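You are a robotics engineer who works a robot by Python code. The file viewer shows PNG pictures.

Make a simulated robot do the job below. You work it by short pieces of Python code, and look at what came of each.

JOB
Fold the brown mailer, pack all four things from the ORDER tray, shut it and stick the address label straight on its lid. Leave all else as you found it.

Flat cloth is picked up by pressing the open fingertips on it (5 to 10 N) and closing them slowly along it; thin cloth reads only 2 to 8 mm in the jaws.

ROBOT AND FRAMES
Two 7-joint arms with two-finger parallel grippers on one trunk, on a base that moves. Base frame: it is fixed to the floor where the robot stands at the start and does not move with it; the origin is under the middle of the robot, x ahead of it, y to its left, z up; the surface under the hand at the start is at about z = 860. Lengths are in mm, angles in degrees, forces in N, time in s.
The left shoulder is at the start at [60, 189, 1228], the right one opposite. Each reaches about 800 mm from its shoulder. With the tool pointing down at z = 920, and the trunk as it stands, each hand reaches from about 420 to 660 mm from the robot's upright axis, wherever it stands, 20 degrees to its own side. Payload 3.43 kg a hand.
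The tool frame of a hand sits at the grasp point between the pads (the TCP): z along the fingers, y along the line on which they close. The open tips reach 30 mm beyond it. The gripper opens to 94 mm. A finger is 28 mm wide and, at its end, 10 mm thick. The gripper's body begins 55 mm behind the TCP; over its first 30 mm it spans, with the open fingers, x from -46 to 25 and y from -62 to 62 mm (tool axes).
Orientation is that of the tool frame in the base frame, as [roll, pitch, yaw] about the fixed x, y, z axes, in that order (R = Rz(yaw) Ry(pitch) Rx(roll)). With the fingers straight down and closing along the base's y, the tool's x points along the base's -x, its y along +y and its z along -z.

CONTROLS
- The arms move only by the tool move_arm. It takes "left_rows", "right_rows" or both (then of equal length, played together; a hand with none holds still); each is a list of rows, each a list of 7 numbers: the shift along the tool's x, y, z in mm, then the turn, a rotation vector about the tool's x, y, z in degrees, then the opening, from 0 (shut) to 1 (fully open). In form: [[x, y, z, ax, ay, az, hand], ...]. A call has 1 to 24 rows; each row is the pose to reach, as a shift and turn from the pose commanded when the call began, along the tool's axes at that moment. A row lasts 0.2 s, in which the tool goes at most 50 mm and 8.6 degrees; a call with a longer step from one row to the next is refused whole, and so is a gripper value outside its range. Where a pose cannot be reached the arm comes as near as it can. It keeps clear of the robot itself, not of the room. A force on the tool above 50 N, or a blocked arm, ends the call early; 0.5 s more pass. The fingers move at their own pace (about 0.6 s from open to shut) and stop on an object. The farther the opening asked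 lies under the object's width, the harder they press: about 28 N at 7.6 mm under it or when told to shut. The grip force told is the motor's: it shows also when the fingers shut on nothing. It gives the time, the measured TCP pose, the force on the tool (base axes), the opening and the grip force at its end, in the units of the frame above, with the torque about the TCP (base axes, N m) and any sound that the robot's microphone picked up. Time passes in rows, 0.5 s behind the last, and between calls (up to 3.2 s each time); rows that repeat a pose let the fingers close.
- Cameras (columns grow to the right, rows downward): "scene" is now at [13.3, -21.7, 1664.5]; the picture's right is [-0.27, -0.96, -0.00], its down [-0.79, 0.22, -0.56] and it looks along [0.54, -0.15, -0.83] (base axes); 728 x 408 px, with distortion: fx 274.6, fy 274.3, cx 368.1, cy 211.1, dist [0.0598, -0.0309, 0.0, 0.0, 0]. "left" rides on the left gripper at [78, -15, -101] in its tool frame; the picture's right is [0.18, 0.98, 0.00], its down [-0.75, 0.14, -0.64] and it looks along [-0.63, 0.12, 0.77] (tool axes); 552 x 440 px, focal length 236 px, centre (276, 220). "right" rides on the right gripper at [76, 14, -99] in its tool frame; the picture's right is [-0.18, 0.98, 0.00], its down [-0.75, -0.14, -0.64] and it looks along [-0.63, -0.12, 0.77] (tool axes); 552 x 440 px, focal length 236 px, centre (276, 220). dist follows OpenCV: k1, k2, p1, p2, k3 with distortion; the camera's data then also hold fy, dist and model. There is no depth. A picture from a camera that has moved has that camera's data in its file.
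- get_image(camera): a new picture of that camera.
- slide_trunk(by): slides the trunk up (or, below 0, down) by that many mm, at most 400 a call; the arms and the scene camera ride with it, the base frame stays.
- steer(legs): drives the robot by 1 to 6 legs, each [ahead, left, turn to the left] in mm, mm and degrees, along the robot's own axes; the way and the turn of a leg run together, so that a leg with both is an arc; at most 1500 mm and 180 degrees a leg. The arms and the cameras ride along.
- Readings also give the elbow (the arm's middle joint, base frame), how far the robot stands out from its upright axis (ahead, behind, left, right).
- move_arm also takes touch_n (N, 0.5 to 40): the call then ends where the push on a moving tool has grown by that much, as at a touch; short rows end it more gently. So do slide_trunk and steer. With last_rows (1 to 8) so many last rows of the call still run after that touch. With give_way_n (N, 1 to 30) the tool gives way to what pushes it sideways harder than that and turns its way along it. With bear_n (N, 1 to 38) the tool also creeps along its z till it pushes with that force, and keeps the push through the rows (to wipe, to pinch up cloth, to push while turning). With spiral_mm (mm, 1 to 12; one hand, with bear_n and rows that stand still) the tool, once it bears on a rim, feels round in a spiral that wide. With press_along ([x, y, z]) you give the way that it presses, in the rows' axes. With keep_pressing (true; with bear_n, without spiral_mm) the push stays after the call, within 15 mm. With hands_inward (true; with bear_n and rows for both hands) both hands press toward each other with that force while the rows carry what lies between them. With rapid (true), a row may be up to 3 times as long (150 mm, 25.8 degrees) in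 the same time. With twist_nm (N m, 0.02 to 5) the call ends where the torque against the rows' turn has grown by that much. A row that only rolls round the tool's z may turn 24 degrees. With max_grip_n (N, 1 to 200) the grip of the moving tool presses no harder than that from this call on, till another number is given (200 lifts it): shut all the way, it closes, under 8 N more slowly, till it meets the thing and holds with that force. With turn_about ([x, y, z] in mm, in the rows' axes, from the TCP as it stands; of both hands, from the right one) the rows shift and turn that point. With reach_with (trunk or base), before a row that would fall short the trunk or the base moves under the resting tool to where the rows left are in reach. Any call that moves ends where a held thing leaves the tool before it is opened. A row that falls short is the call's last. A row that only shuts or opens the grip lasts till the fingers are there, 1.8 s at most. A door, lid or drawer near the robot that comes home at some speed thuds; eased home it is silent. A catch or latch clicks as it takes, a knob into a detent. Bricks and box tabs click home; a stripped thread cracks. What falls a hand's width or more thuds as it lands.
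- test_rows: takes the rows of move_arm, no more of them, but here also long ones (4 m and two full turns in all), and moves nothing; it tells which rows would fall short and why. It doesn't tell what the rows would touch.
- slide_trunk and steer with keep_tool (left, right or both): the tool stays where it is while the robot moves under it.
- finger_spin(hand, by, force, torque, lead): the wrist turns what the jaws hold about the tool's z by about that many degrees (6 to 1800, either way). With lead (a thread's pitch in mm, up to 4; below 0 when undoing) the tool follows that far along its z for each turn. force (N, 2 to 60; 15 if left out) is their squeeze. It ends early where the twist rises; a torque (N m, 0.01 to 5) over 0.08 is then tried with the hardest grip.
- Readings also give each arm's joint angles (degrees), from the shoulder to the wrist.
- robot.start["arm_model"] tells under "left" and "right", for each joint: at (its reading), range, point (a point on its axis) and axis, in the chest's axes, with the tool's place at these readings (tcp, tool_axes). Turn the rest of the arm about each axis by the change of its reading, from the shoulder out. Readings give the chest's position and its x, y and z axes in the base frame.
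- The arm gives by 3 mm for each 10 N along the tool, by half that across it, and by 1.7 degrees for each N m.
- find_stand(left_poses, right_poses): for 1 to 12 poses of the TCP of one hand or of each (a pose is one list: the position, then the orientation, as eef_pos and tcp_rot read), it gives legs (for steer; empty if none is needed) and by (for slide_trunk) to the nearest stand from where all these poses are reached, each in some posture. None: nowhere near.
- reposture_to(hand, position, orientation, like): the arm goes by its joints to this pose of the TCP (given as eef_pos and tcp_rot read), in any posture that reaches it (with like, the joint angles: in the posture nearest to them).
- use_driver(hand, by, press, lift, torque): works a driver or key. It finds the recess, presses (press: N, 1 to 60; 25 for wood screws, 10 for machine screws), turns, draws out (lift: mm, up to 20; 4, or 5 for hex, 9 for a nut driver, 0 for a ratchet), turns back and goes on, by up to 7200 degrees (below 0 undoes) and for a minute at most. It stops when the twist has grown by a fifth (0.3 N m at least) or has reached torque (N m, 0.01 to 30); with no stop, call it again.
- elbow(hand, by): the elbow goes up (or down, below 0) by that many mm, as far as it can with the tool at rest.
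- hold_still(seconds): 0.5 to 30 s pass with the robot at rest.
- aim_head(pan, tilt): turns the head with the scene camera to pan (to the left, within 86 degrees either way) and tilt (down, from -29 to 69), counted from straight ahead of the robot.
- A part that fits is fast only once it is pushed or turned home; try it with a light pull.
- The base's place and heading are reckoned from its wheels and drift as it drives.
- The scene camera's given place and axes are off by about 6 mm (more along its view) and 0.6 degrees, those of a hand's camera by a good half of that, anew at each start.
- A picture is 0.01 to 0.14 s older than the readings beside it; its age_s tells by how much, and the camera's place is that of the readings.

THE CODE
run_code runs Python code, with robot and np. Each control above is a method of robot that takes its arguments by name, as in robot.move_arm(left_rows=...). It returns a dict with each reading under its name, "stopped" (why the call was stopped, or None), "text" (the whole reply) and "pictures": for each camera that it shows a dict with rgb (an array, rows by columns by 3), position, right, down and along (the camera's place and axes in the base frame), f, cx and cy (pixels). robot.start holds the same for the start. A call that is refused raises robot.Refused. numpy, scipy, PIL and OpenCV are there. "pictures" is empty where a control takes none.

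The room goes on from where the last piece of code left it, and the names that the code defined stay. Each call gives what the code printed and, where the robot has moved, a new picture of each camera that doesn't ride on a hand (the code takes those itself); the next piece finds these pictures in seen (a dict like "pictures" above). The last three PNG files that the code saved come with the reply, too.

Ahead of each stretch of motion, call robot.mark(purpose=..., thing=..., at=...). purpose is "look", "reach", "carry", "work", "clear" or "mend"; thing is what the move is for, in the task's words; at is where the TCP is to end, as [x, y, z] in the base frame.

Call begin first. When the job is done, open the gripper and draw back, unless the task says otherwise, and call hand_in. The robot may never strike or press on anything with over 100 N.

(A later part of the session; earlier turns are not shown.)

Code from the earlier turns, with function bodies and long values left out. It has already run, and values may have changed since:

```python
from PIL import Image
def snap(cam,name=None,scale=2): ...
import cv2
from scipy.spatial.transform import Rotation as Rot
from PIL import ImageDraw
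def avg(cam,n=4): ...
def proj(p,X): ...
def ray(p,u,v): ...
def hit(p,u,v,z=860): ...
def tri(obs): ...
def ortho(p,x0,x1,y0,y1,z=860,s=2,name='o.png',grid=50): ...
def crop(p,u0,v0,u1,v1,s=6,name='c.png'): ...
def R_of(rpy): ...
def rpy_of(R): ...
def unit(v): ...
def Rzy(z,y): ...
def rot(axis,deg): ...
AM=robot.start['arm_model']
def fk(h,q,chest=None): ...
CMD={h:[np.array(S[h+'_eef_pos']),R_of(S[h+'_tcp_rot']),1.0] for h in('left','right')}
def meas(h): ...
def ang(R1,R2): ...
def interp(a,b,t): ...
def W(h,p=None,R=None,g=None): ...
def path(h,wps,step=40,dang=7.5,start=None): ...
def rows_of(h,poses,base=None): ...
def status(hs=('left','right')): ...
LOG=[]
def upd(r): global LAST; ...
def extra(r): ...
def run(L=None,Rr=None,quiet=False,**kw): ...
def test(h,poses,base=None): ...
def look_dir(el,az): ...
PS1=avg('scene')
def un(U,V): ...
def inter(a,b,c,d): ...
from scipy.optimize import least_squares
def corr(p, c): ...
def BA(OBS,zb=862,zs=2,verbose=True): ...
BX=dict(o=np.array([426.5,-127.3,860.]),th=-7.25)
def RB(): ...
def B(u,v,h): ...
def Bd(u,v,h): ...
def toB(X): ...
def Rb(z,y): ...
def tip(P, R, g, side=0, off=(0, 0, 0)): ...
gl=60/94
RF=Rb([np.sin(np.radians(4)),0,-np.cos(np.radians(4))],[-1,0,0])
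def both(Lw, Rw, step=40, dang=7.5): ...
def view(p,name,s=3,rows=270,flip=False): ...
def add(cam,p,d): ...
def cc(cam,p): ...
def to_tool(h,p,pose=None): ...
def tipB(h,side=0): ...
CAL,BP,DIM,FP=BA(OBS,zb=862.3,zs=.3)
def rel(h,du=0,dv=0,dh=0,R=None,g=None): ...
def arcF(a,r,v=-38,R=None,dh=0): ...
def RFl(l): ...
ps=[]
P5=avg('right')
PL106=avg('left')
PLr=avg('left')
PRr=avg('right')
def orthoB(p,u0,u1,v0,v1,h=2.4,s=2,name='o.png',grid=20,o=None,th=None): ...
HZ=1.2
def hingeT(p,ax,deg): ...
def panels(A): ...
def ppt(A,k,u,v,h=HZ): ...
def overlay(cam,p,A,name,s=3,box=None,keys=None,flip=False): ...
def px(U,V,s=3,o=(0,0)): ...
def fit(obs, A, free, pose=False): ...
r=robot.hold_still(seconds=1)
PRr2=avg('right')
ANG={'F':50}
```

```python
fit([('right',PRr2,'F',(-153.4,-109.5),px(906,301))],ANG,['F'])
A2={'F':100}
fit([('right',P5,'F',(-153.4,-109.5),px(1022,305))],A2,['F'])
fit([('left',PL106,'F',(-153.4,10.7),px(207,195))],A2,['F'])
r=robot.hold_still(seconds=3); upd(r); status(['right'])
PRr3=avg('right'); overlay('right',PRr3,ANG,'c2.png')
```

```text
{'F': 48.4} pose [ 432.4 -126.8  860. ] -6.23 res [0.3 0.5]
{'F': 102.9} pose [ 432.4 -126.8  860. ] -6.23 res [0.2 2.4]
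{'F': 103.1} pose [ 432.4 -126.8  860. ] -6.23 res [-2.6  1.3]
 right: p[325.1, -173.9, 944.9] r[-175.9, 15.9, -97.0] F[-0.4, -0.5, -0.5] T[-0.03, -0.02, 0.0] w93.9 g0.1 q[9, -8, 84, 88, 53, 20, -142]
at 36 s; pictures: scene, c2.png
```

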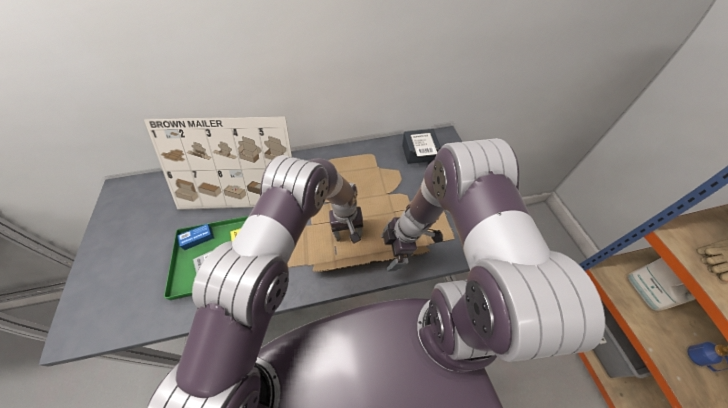

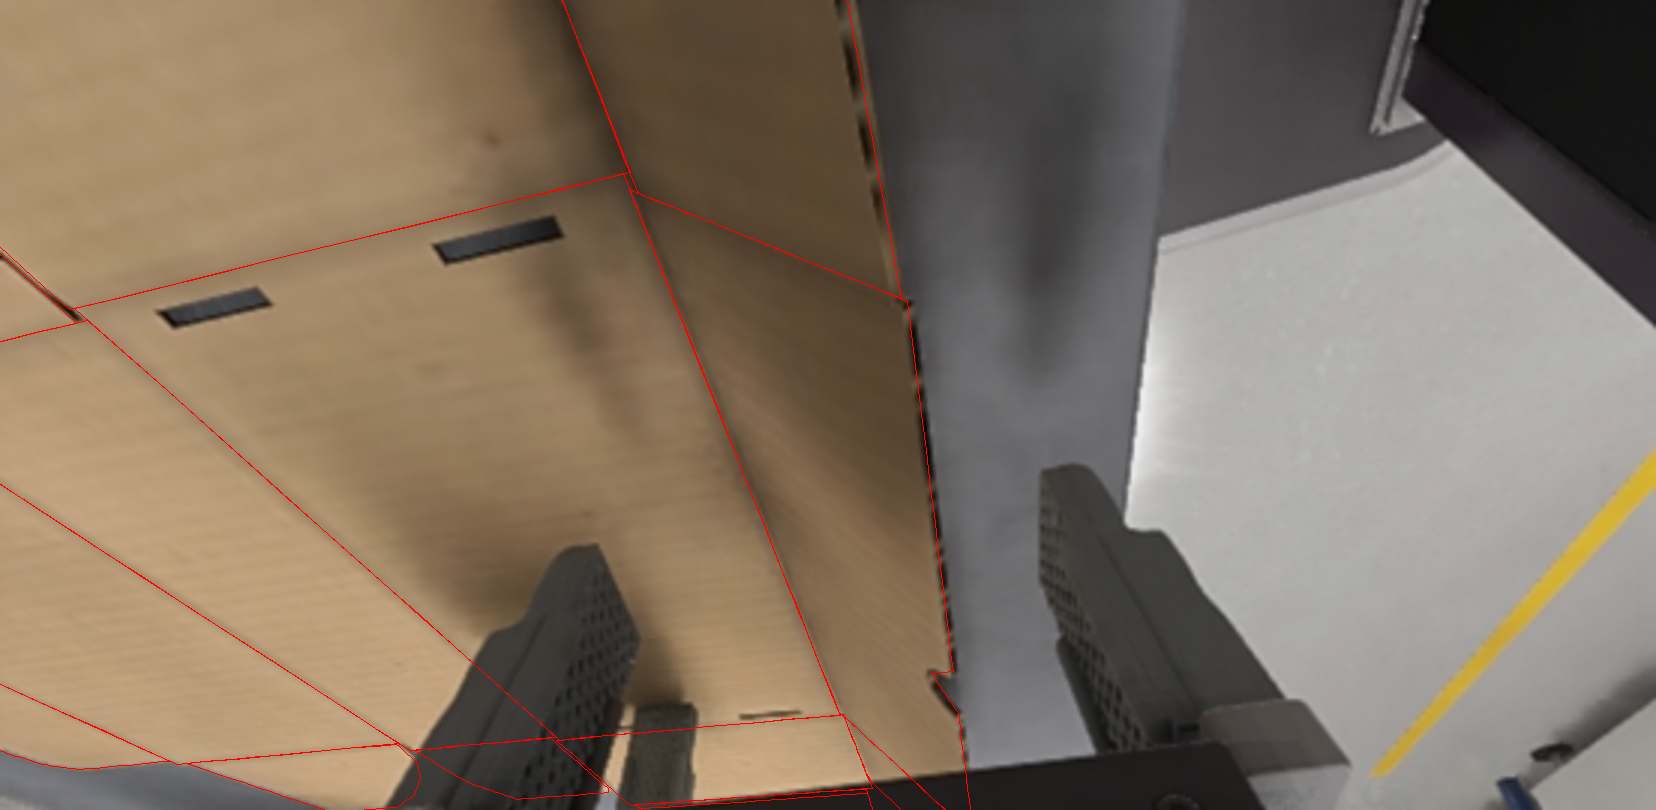

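```python
RH=Rb([0,0,-1],[0,1,0]); RF=Rb([np.sin(np.radians(4)),0,-np.cos(np.radians(4))],[-1,0,0])
def sync(h):
    p,R=meas(h); CMD[h]=[p,R,CMD[h][2]]
print(tipB('left'))
# the pressing hand's commanded pose lies deeper than it stands: lift relative first
robot.mark(purpose='work',thing='brown mailer: hold the base down, clear of the front wall',at=tip(B(38,52,2),RH,gl)[0].tolist())
run(L=[rel('left',0,0,8),rel('left',0,0,18)],quiet=True); status(['left']); print(tipB('left')); sync('left')
g2=76/94
run(L=path('left',[tip(B(36,52,8),RH,g2),tip(B(38,52,3),RH,g2)],step=15),Rr=path('right',[tip(B(-135,-80,54),RF,1,+1)],step=15,dang=5))
run(L=[W('left')]*3,bear_n=32,keep_pressing=True); print(tipB('left'))
PLa=avg('left'); PRa=avg('right'); overlay('left',PLa,ANG,'c1.png'); overlay('right',PRa,ANG,'c2.png')
```

```text
[ 4.59209032 58.01508695  1.70077677]
  t 37.0 stopped: None | left joints allow a turn about the tool's z of: [200.0, -140.0]
 left: p[442.5, -68.7, 894.6] r[180.0, -0.2, 172.6] F[0.6, 1.1, -0.3] T[0.01, 0.01, -0.04] w60.3 g0.0 q[-34, 60, 13, 79, 0, 29, 26]
[ 3.67189417 58.90680294  4.60018277]
  t 38.9 stopped: None | left joints allow a turn about the tool's z of: [200.0, -140.0] | right joints allow a turn about the tool's z of: [360.0, -80.0]
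 left: p[476.1, -78.4, 894.4] r[179.8, 0.3, 173.6] F[0.2, 0.9, -0.4] T[-0.02, -0.04, -0.05] w75.9 g0.0 q[-33, 66, 9, 70, 0, 35, 27]
 right: p[336.6, -196.7, 946.5] r[-175.9, 0.2, -96.5] F[0.2, 1.0, -0.1] T[0.0, 0.02, 0.02] w93.9 g0.2 q[1, 18, 46, 112, 32, 0, -116]
  t 39.9 stopped: None | left joints allow a turn about the tool's z of: [200.0, -140.0]
 left: p[475.8, -78.4, 892.7] r[179.9, 0.4, 173.5] F[-5.7, 4.0, 32.7] T[0.13, 0.35, 0.0] w75.8 g0.1 q[-33, 67, 8, 68, 0, 36, 26]
[38.14214482 52.92639298  2.70077677]
at 40 s; pictures: scene, c1.png, c2.png
```

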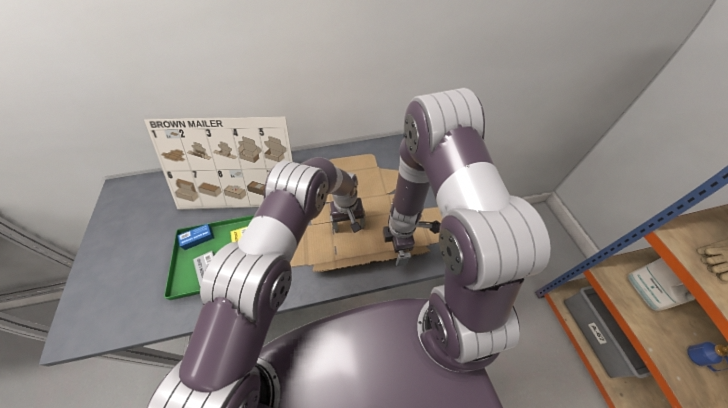

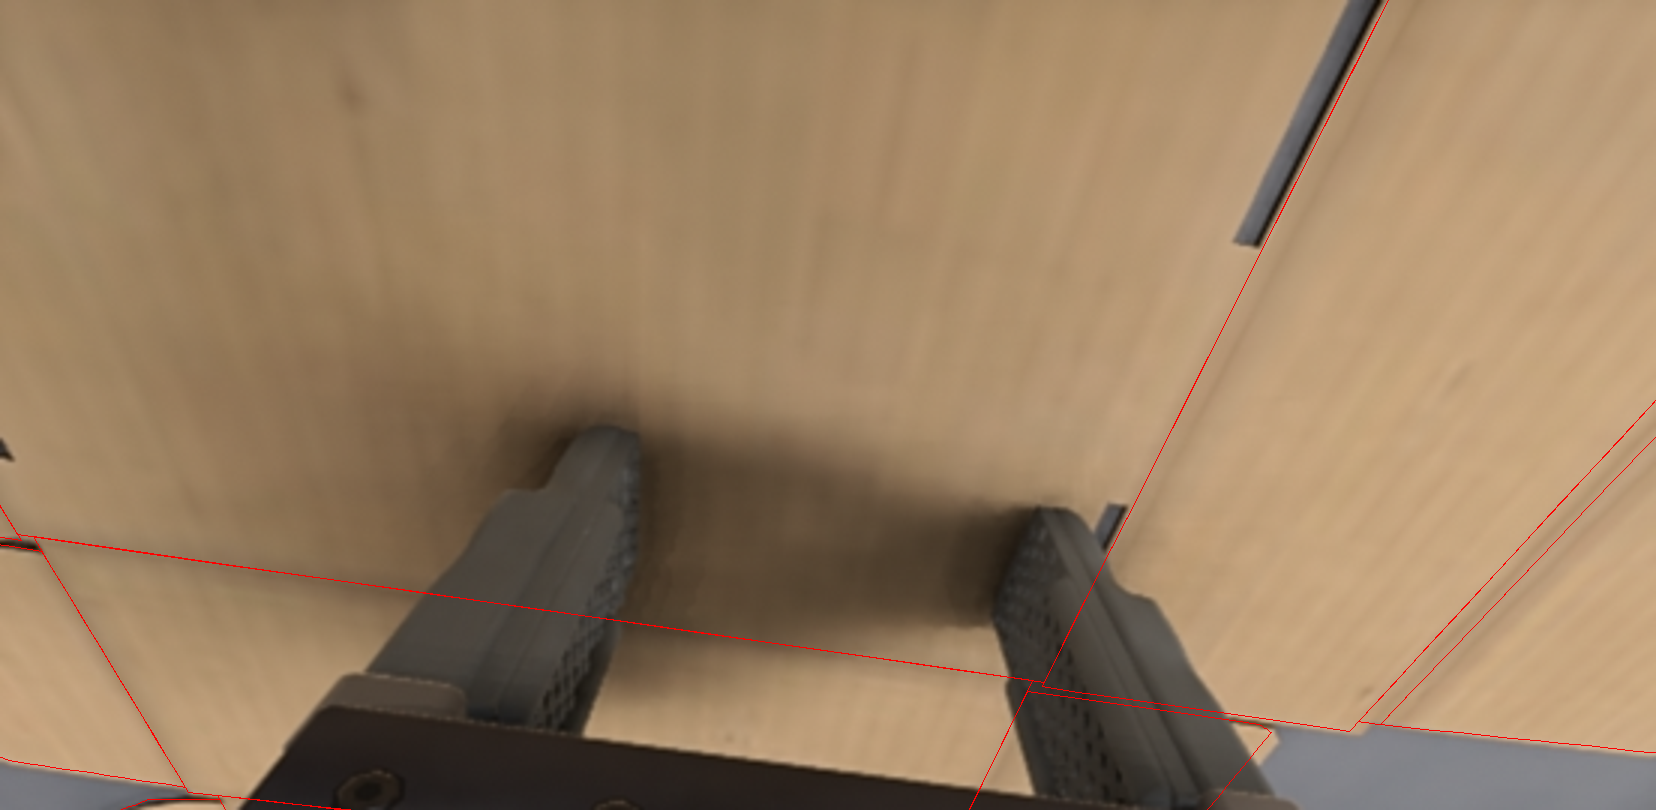

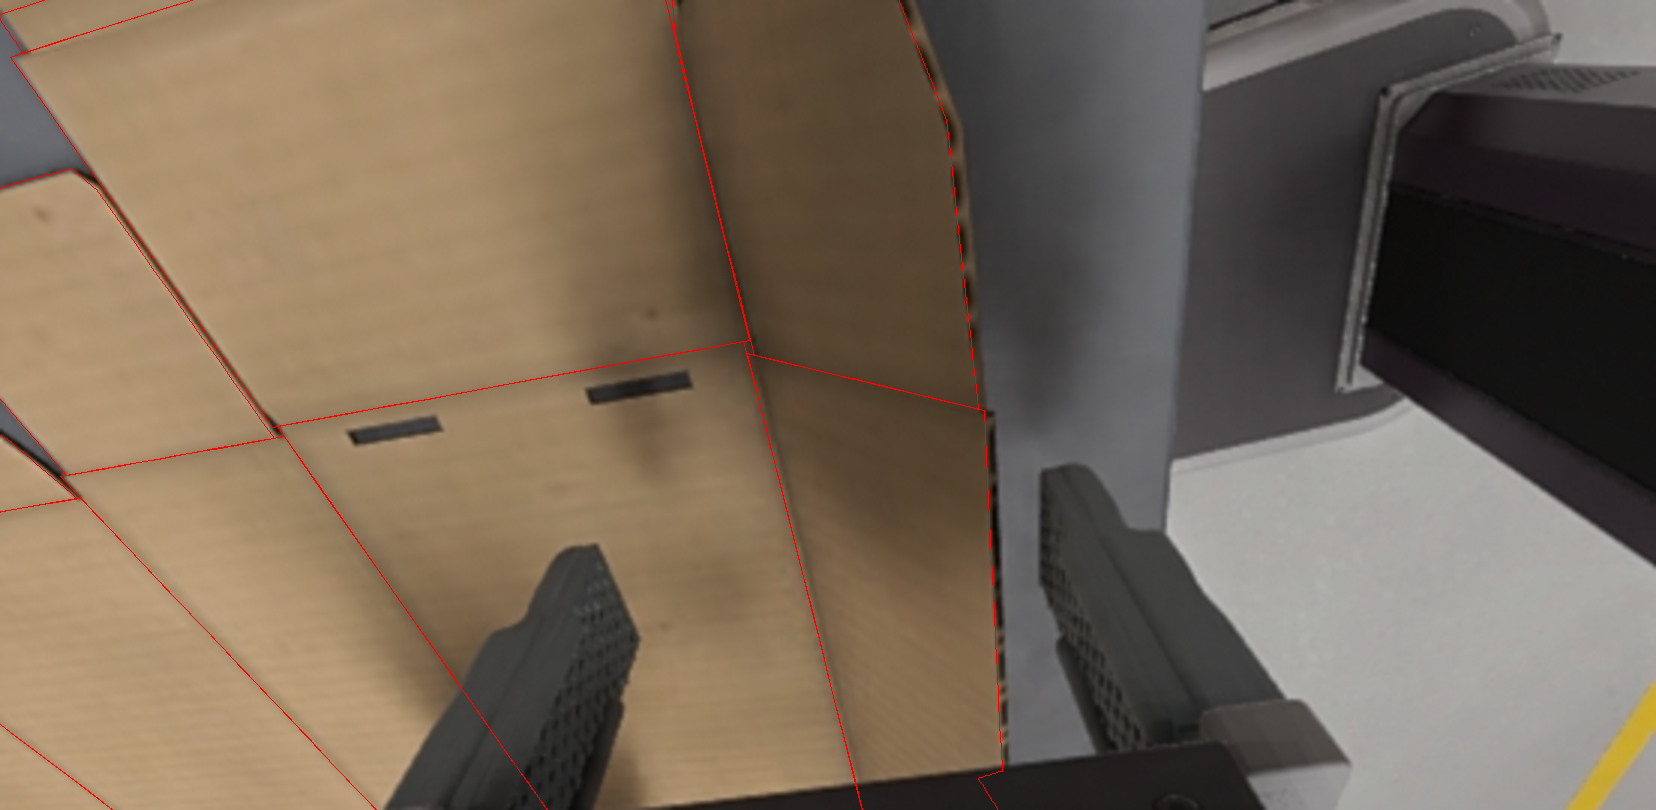

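```python
def wallF(a,r,v=-80,t=1.5):
    a=np.radians(a); return B(-71-r*np.cos(a)-t*np.sin(a),v,HZ+r*np.sin(a)-t*np.cos(a))
robot.mark(purpose='work',thing='brown mailer: crease the front wall',at=tip(wallF(148,68),RF,1,1)[0].tolist())
ps=[tip(B(u,-80,h),RF,1,1) for u,h in[(-126,55),(-117,61),(-106,66),(-92,69),(-78,69)]]+[tip(wallF(a,68),RF,1,1) for a in(96,108,120,131,141,148,150,150)]
run(Rr=ps); print(tipB('right',1))
PRb=avg('right'); PLb=avg('left')
run(Rr=[tip(wallF(a,68),RF,1,1) for a in(140,125,108,92)]+[tip(B(u,-80,68),RF,1,1) for u in(-88,-100)])
PRc=avg('right'); PLc=avg('left')
overlay('right',PRb,{'F':147},'c1.png'); overlay('right',PRc,{'F':90},'c2.png')
```

```text
t 41.6 stopped: None | right hand out of reach, approached as far as the arm can: row 5 (row 5: the arm can't take that pose from this posture; short by 16.0 mm and 0.0 degrees) | right joints allow a turn about the tool's z of: [360.0, -90.0]
 right: p[374.5, -200.4, 961.6] r[-175.8, 0.2, -96.3] F[-1.1, -0.8, 0.0] T[-0.03, 0.05, 0.09] w93.9 g0.0 q[2, 45, -1, 132, 31, 0, -117]
[-94.15891489 -79.22412032  68.24223556]
  t 44.1 stopped: None | right joints allow a turn about the tool's z of: [360.0, -250.0]
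 right: p[288.5, -192.2, 991.5] r[-175.8, 0.2, -96.5] F[0.6, -0.3, -0.1] T[-0.02, 0.02, 0.0] w93.9 g0.0 q[0, 8, 42, 127, 23, -1, -107]
at 44 s; pictures: scene, c1.png, c2.png
```

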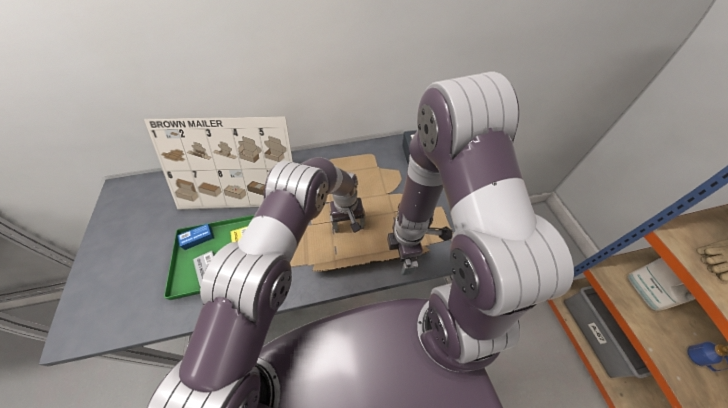

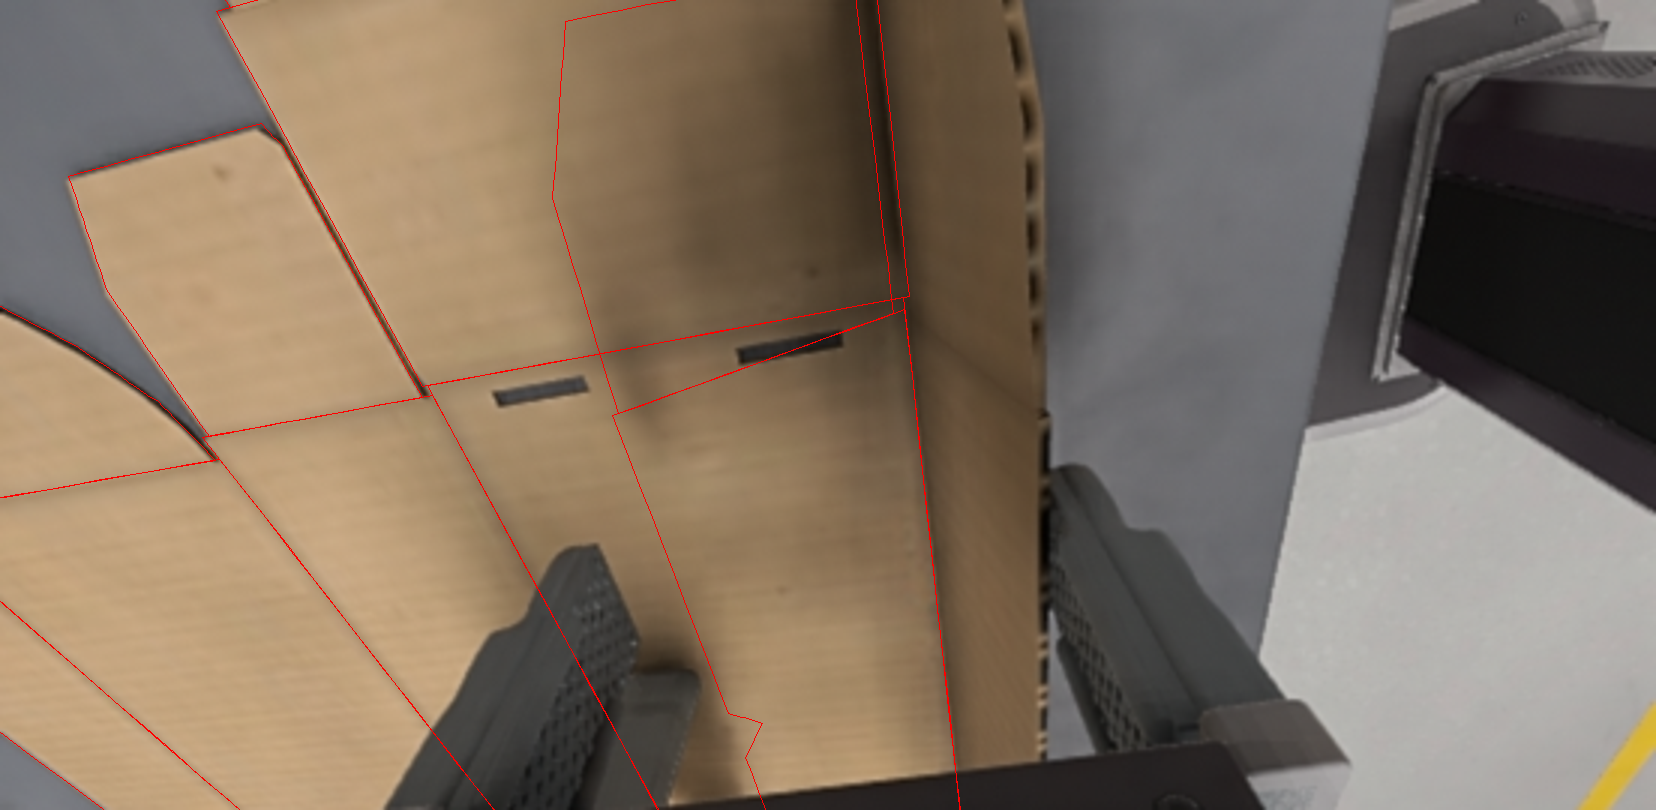

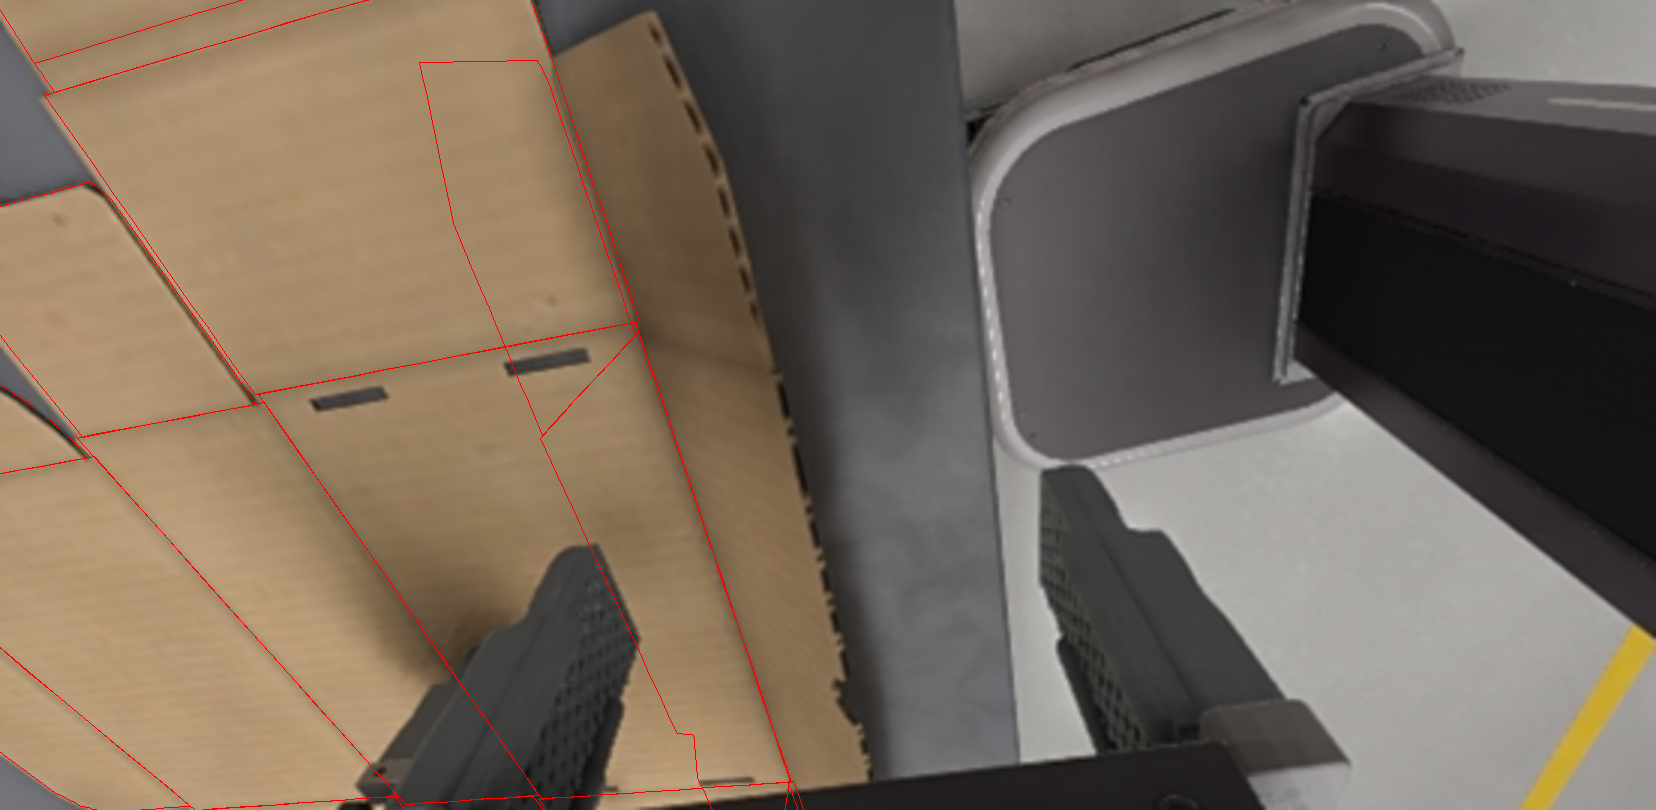

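```python
class Short(Exception): pass
def chk(seq):
    args={}
    for h,s in seq.items():
        if len(s)>24: s=[s[int(round(i))] for i in np.linspace(0,len(s)-1,24)]
        args[h+'_rows']=rows_of(h,s)
    return robot.test_rows(**args)['text']
def run(L=None,Rr=None,quiet=False,force=False,**kw):
    n=max(len(L or []),len(Rr or []))
    seq={}
    if L: seq['left']=L+[L[-1]]*(n-len(L))
    if Rr: seq['right']=Rr+[Rr[-1]]*(n-len(Rr))
    if not force:
        t=chk(seq)
        if 'every row is in reach' not in t: print(t); raise Short('test failed')
    k=int(np.ceil(n/24)); m=int(np.ceil(n/k))
    for i in range(0,n,m):
        args={h+'_rows':rows_of(h,s[i:i+m]) for h,s in seq.items()}
        r=robot.move_arm(**args,**kw); upd(r); LOG.append(r['text'])
        e=' | '.join(x for x in extra(r).split(' | ') if 'joints allow' not in x)
        short='out of reach' in e or 'short by' in e
        for h,s in seq.items():
            last=s[i:i+m][-1]
            if r['stopped'] or short or 'bear_n' in kw or 'give_way_n' in kw:
                p,R=meas(h); CMD[h]=[p,R,last[2]]
            else:
                CMD[h]=[last[0].copy(),last[1].copy(),last[2]]
                d=np.linalg.norm(meas(h)[0]-last[0]); da=ang(meas(h)[1],last[1])
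                if d>4 or da>1.5: print(f'  {h} off by {toB(meas(h)[0]).round(1)-toB(last[0]).round(1)} mm, {da:.1f} deg')
        if e: print('  t',r['t'],e)
        if short: status(seq.keys()); raise Short(e)
        if r['stopped']: break
    if not quiet: status(seq.keys())
    return r
def ik(h,P,R,q0,w=None,chest=None):
    lo,hi=np.array(AM[h]['range']).T; q0=np.array(q0,float); w=np.ones(7)*.02 if w is None else np.array(w)
    def f(q):
        p,Rq,_=fk(h,q,chest); return np.r_[p-P,np.degrees(Rot.from_matrix(R.T@Rq).as_rotvec())*4,w*(q-q0)]
    s=least_squares(f,np.clip(q0,lo+.1,hi-.1),bounds=(lo,hi)); return s.x,np.linalg.norm(s.fun[:6])
sync('right'); print(tipB('right',1))
ps=path('right',[tip(B(-133,-80,56),RF,1,1)],step=25)+[tip(B(u,-80,h),RF,1,1) for u,h in[(-125,57),(-117,61),(-106,66),(-92,69),(-78,69)]]+[tip(wallF(a,68),RF,1,1) for a in(96,108,120,131,141,148,150,150)]
print(chk({'right':ps}))
for p in ps[1::3]: 
    q,e=ik('right',p[0],p[1],[0,30,15,115,0,20,-85]); print(p[0].round(),q.round(),round(e,1))
```

```text
[-180.54003633  -80.24787443   98.14223556]
every row is in reach
[ 320. -195.  963.] [  1.  27.  26. 128.   3.  -5. -88.] 0.0
[ 352. -199.  954.] [  2.  34.  20. 125.   7.  -2. -92.] 0.0
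[ 391. -203.  962.] [  2.  34.  20. 116.  -2.   6. -84.] 0.0
[ 430. -207.  954.] [  3.  40.  17. 108.  -1.  11. -86.] 0.0
[ 454. -210.  932.] [  3.  46.  16. 101.  -1.  13. -86.] 0.0
at 44 s; pictures: scene
```

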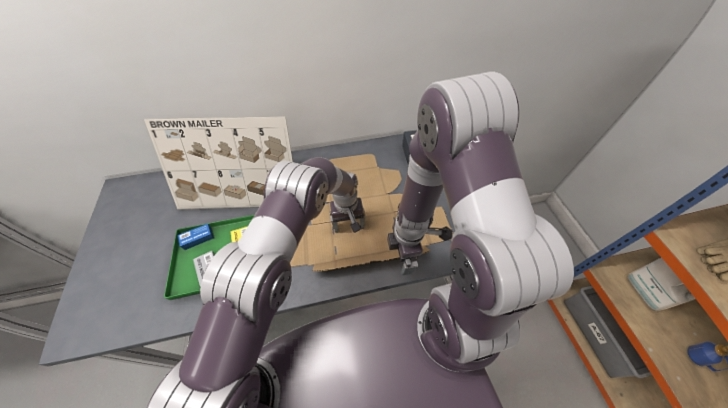

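```python
robot.mark(purpose='mend',thing='brown mailer: back to the front wall',at=tip(B(-133,-70,55),RFl(16),1,1)[0].tolist())
T=lambda P: tip(P,RFl(16),1,1,off=(14,0,0))
run(Rr=path('right',[T(B(-134,-80,53))],step=20,dang=5),quiet=True)
robot.mark(purpose='work',thing='brown mailer: crease the front wall',at=T(wallF(148,68))[0].tolist())
ps=[T(B(u,-80,h)) for u,h in[(-125,54),(-117,59),(-106,64),(-92,67),(-78,68)]]+[T(wallF(a,68)) for a in(96,108,120,131,141,148,150,150)]
run(Rr=ps); print(tipB('right',1))
PRb=avg('right'); PLb=avg('left')
run(Rr=[T(wallF(a,68)) for a in(140,125,108,92)]+[T(B(u,-80,67)) for u in(-88,-100)])
PRc=avg('right'); PLc=avg('left')
overlay('right',PRb,{'F':147},'c1.png'); overlay('right',PRc,{'F':90},'c2.png')
```

```text
right off by [-0.6  0.6  4.3] mm, 1.3 deg
 right: p[455.3, -204.9, 936.6] r[-177.3, 15.9, -96.6] F[-6.2, 1.3, 11.6] T[0.06, 0.72, -0.08] w93.9 g0.1 q[11, 24, 62, 65, 32, 32, -121]
[-14.14772796 -65.99249473  45.6527572 ]
 right: p[370.7, -194.8, 963.0] r[-175.9, 16.1, -96.1] F[-0.2, -0.2, 0.3] T[-0.02, 0.0, -0.04] w93.9 g0.0 q[12, 0, 75, 83, 40, 26, -132]
at 51 s; pictures: scene, c1.png, c2.png
```

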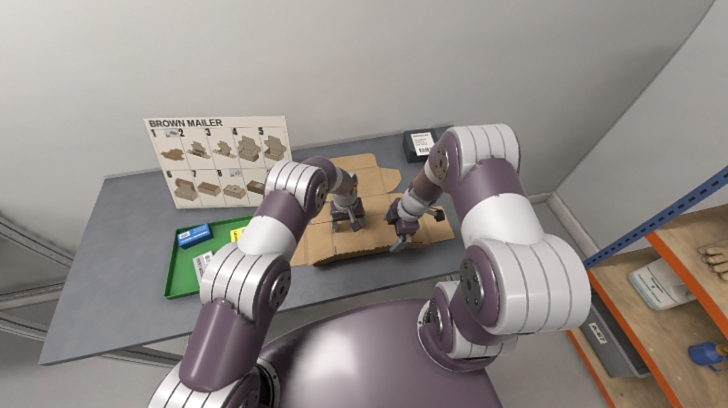

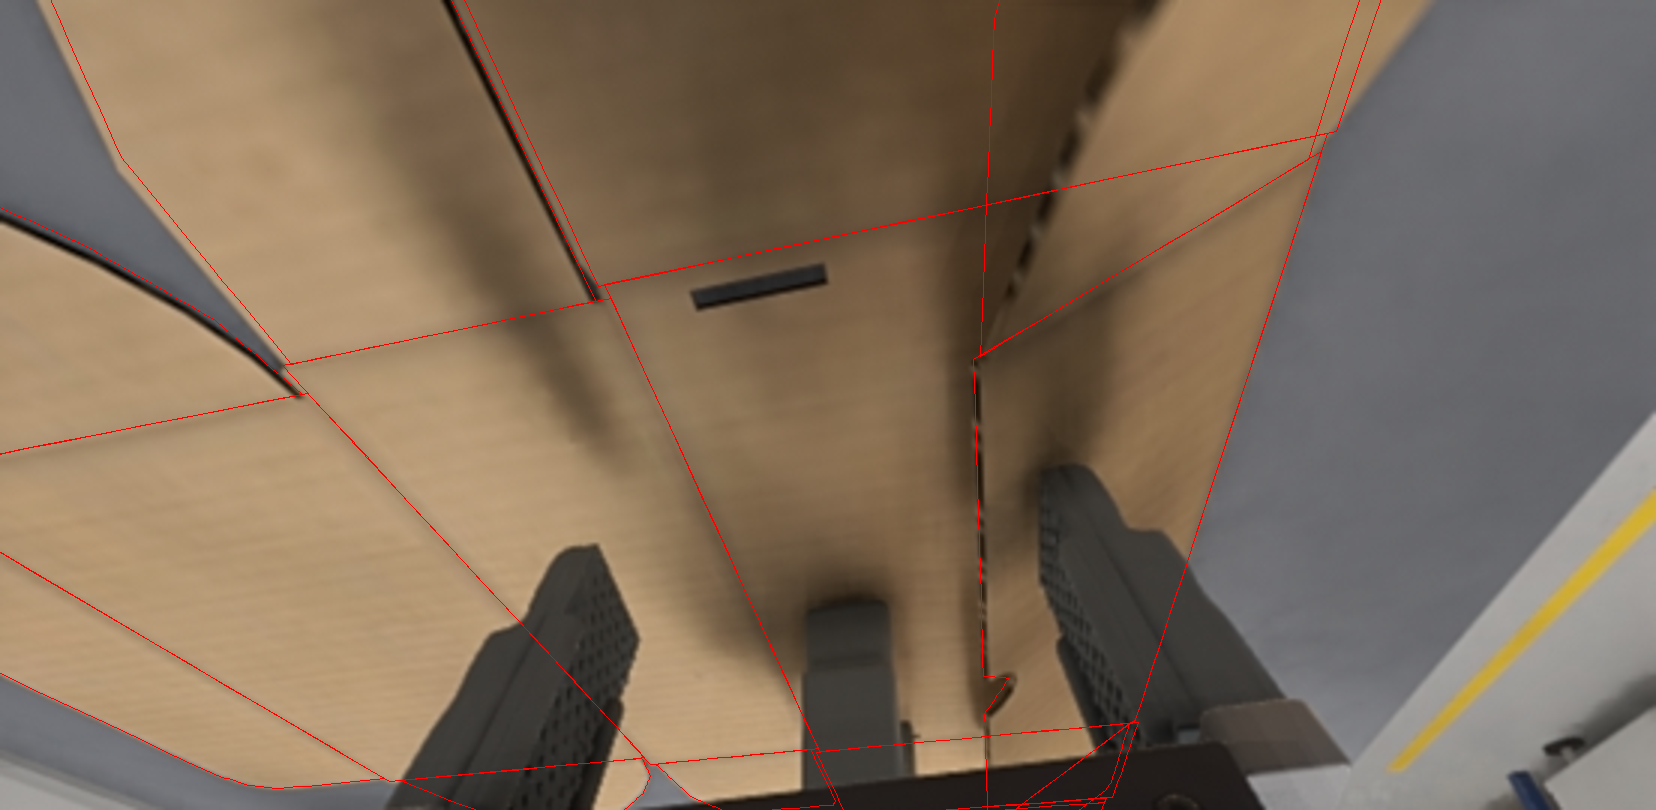

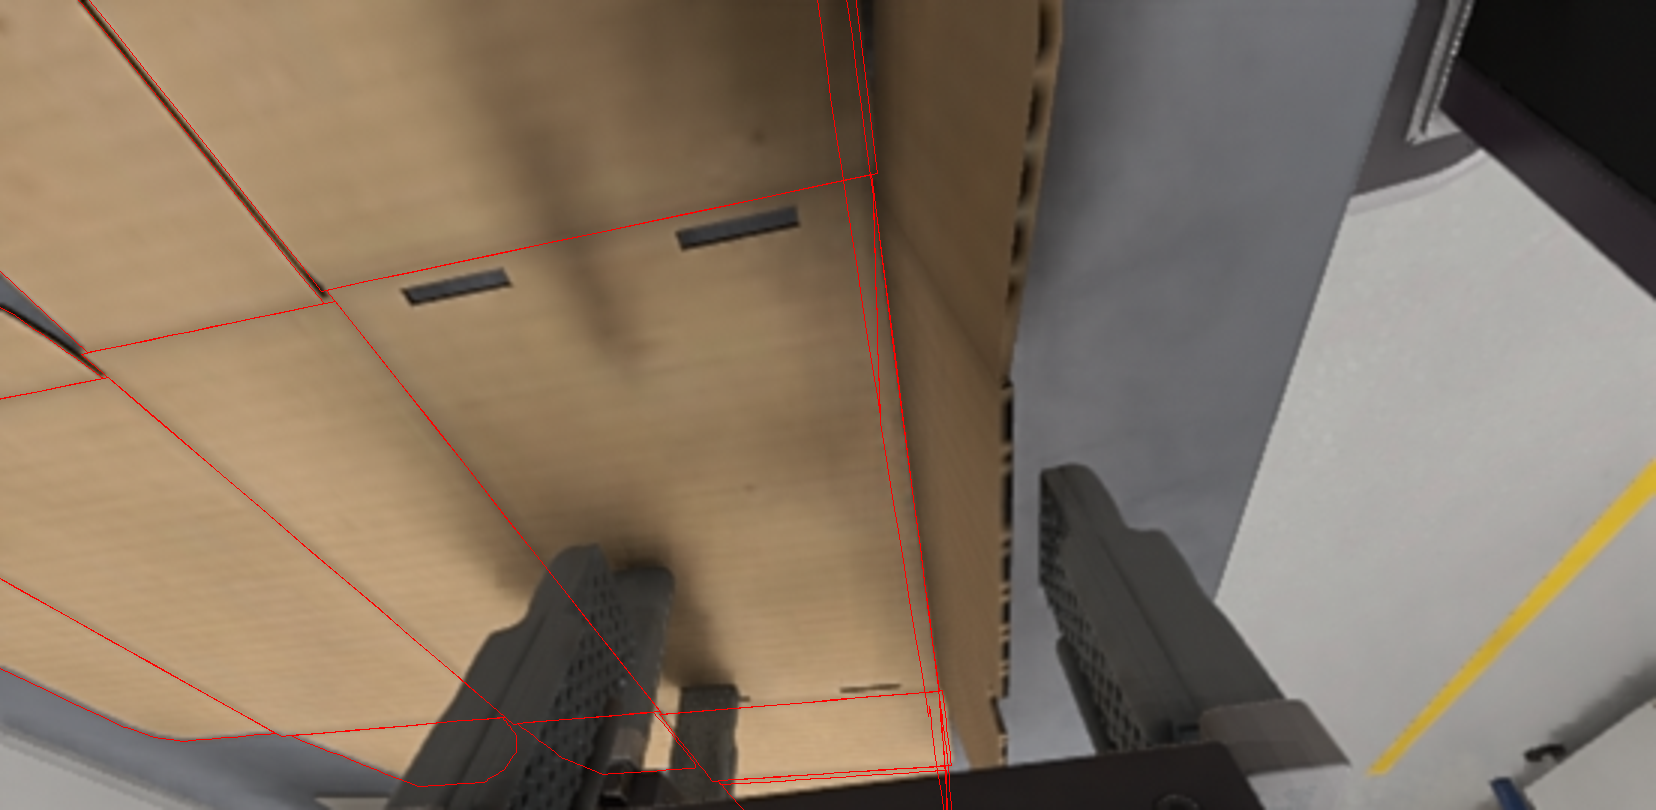

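```python
ANG['eFR']=0
fit([('right',PRc,'F',(-153.4,-109.5),px(1007,378)),('right',PRc,'base',(-52.1,-106.7,2.4),px(797,216)),('right',PRc,'base',(52.1,-106.7,2.4),px(407,298))],ANG,['F'])
ANG['eFR']=-3
overlay('right',PRc,ANG,'c1.png'); overlay('left',PLb,{'F':147},'c2.png'); overlay('left',PLc,ANG,'c3.png')
for t in LOG[-2:]: print(t)
```

```text
{'F': 75.2} pose [ 432.4 -126.8  860. ] -6.23 res [ 1.5  4.5 -0.7  1.8 -0.8  1. ]
t: 48.4
left_eef_pos: [476.0, -78.6, 892.7]
left_tcp_rot: [180.0, 0.5, 173.7]
left_contact_force: [-2.1, 2.8, 33.0]
left_still pressing with: 32
left_torque: [0.17, 0.29, 0.04]
left_gripper_width: 75.8
left_finger_force: 0.2
left_joint angles: [-32.7, 67.1, 8.4, 68.4, -0.3, 35.7, 26.6]
left_elbow: [320.2, 22.8, 1295.6]
right_eef_pos: [455.3, -204.9, 936.6]
right_tcp_rot: [-177.3, 15.9, -96.6]
right_contact_force: [-6.2, 1.3, 11.6]
right_torque: [0.06, 0.72, -0.08]
right_gripper_width: 93.9
right_finger_force: 0.1
right_joint angles: [10.6, 23.8, 61.7, 65.0, 31.7, 32.0, -121.0]
right_elbow: [284.0, -228.0, 1349.5]
right joints allow a turn about the tool's z of: [320.0, -50.0]
trunk travel left (down, up): [-802.0, 188.0]
robot x, y, heading: [0.9, 1.8, -0.2]
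stands out: [529.0, 230.0, 280.0, 333.0]
chest position: [-3.6, 0.9, 1225.6]
chest axes: [[1.0, 0.0001, 0.0028], [-0.0001, 1.0, -0.0004], [-0.0028, 0.0004, 1.0]]
head pan, tilt: [-15.7, 55.6]
t: 50.8
left_eef_pos: [476.1, -78.7, 892.7]
left_tcp_rot: [180.0, 0.4, 173.7]
left_contact_force: [-3.7, 2.9, 32.5]
left_still pressing with: 32
left_torque: [0.13, 0.28, 0.02]
left_gripper_width: 75.8
left_finger_force: 0.0
left_joint angles: [-32.7, 66.8, 8.5, 68.7, -0.2, 35.7, 26.6]
left_elbow: [318.7, 21.3, 1295.9]
right_eef_pos: [370.7, -194.8, 963.0]
right_tcp_rot: [-175.9, 16.1, -96.1]
right_contact_force: [-0.2, -0.2, 0.3]
right_torque: [-0.02, 0.0, -0.04]
right_gripper_width: 93.9
right_finger_force: 0.0
right_joint angles: [11.9, -0.5, 75.0, 82.7, 40.3, 25.9, -132.2]
right_elbow: [216.5, -221.7, 1393.1]
right joints allow a turn about the tool's z of: [350.0, -50.0]
trunk travel left (down, up): [-802.0, 188.0]
robot x, y, heading: [0.9, 1.8, -0.2]
stands out: [530.0, 230.0, 279.0, 324.0]
chest position: [-2.5, 0.4, 1227.7]
chest axes: [[1.0, 0.0, 0.0016], [0.0, 1.0, 0.0], [-0.0016, 0.0, 1.0]]
head pan, tilt: [-15.7, 55.6]
at 51 s; pictures: c1.png, c2.png, c3.png
```

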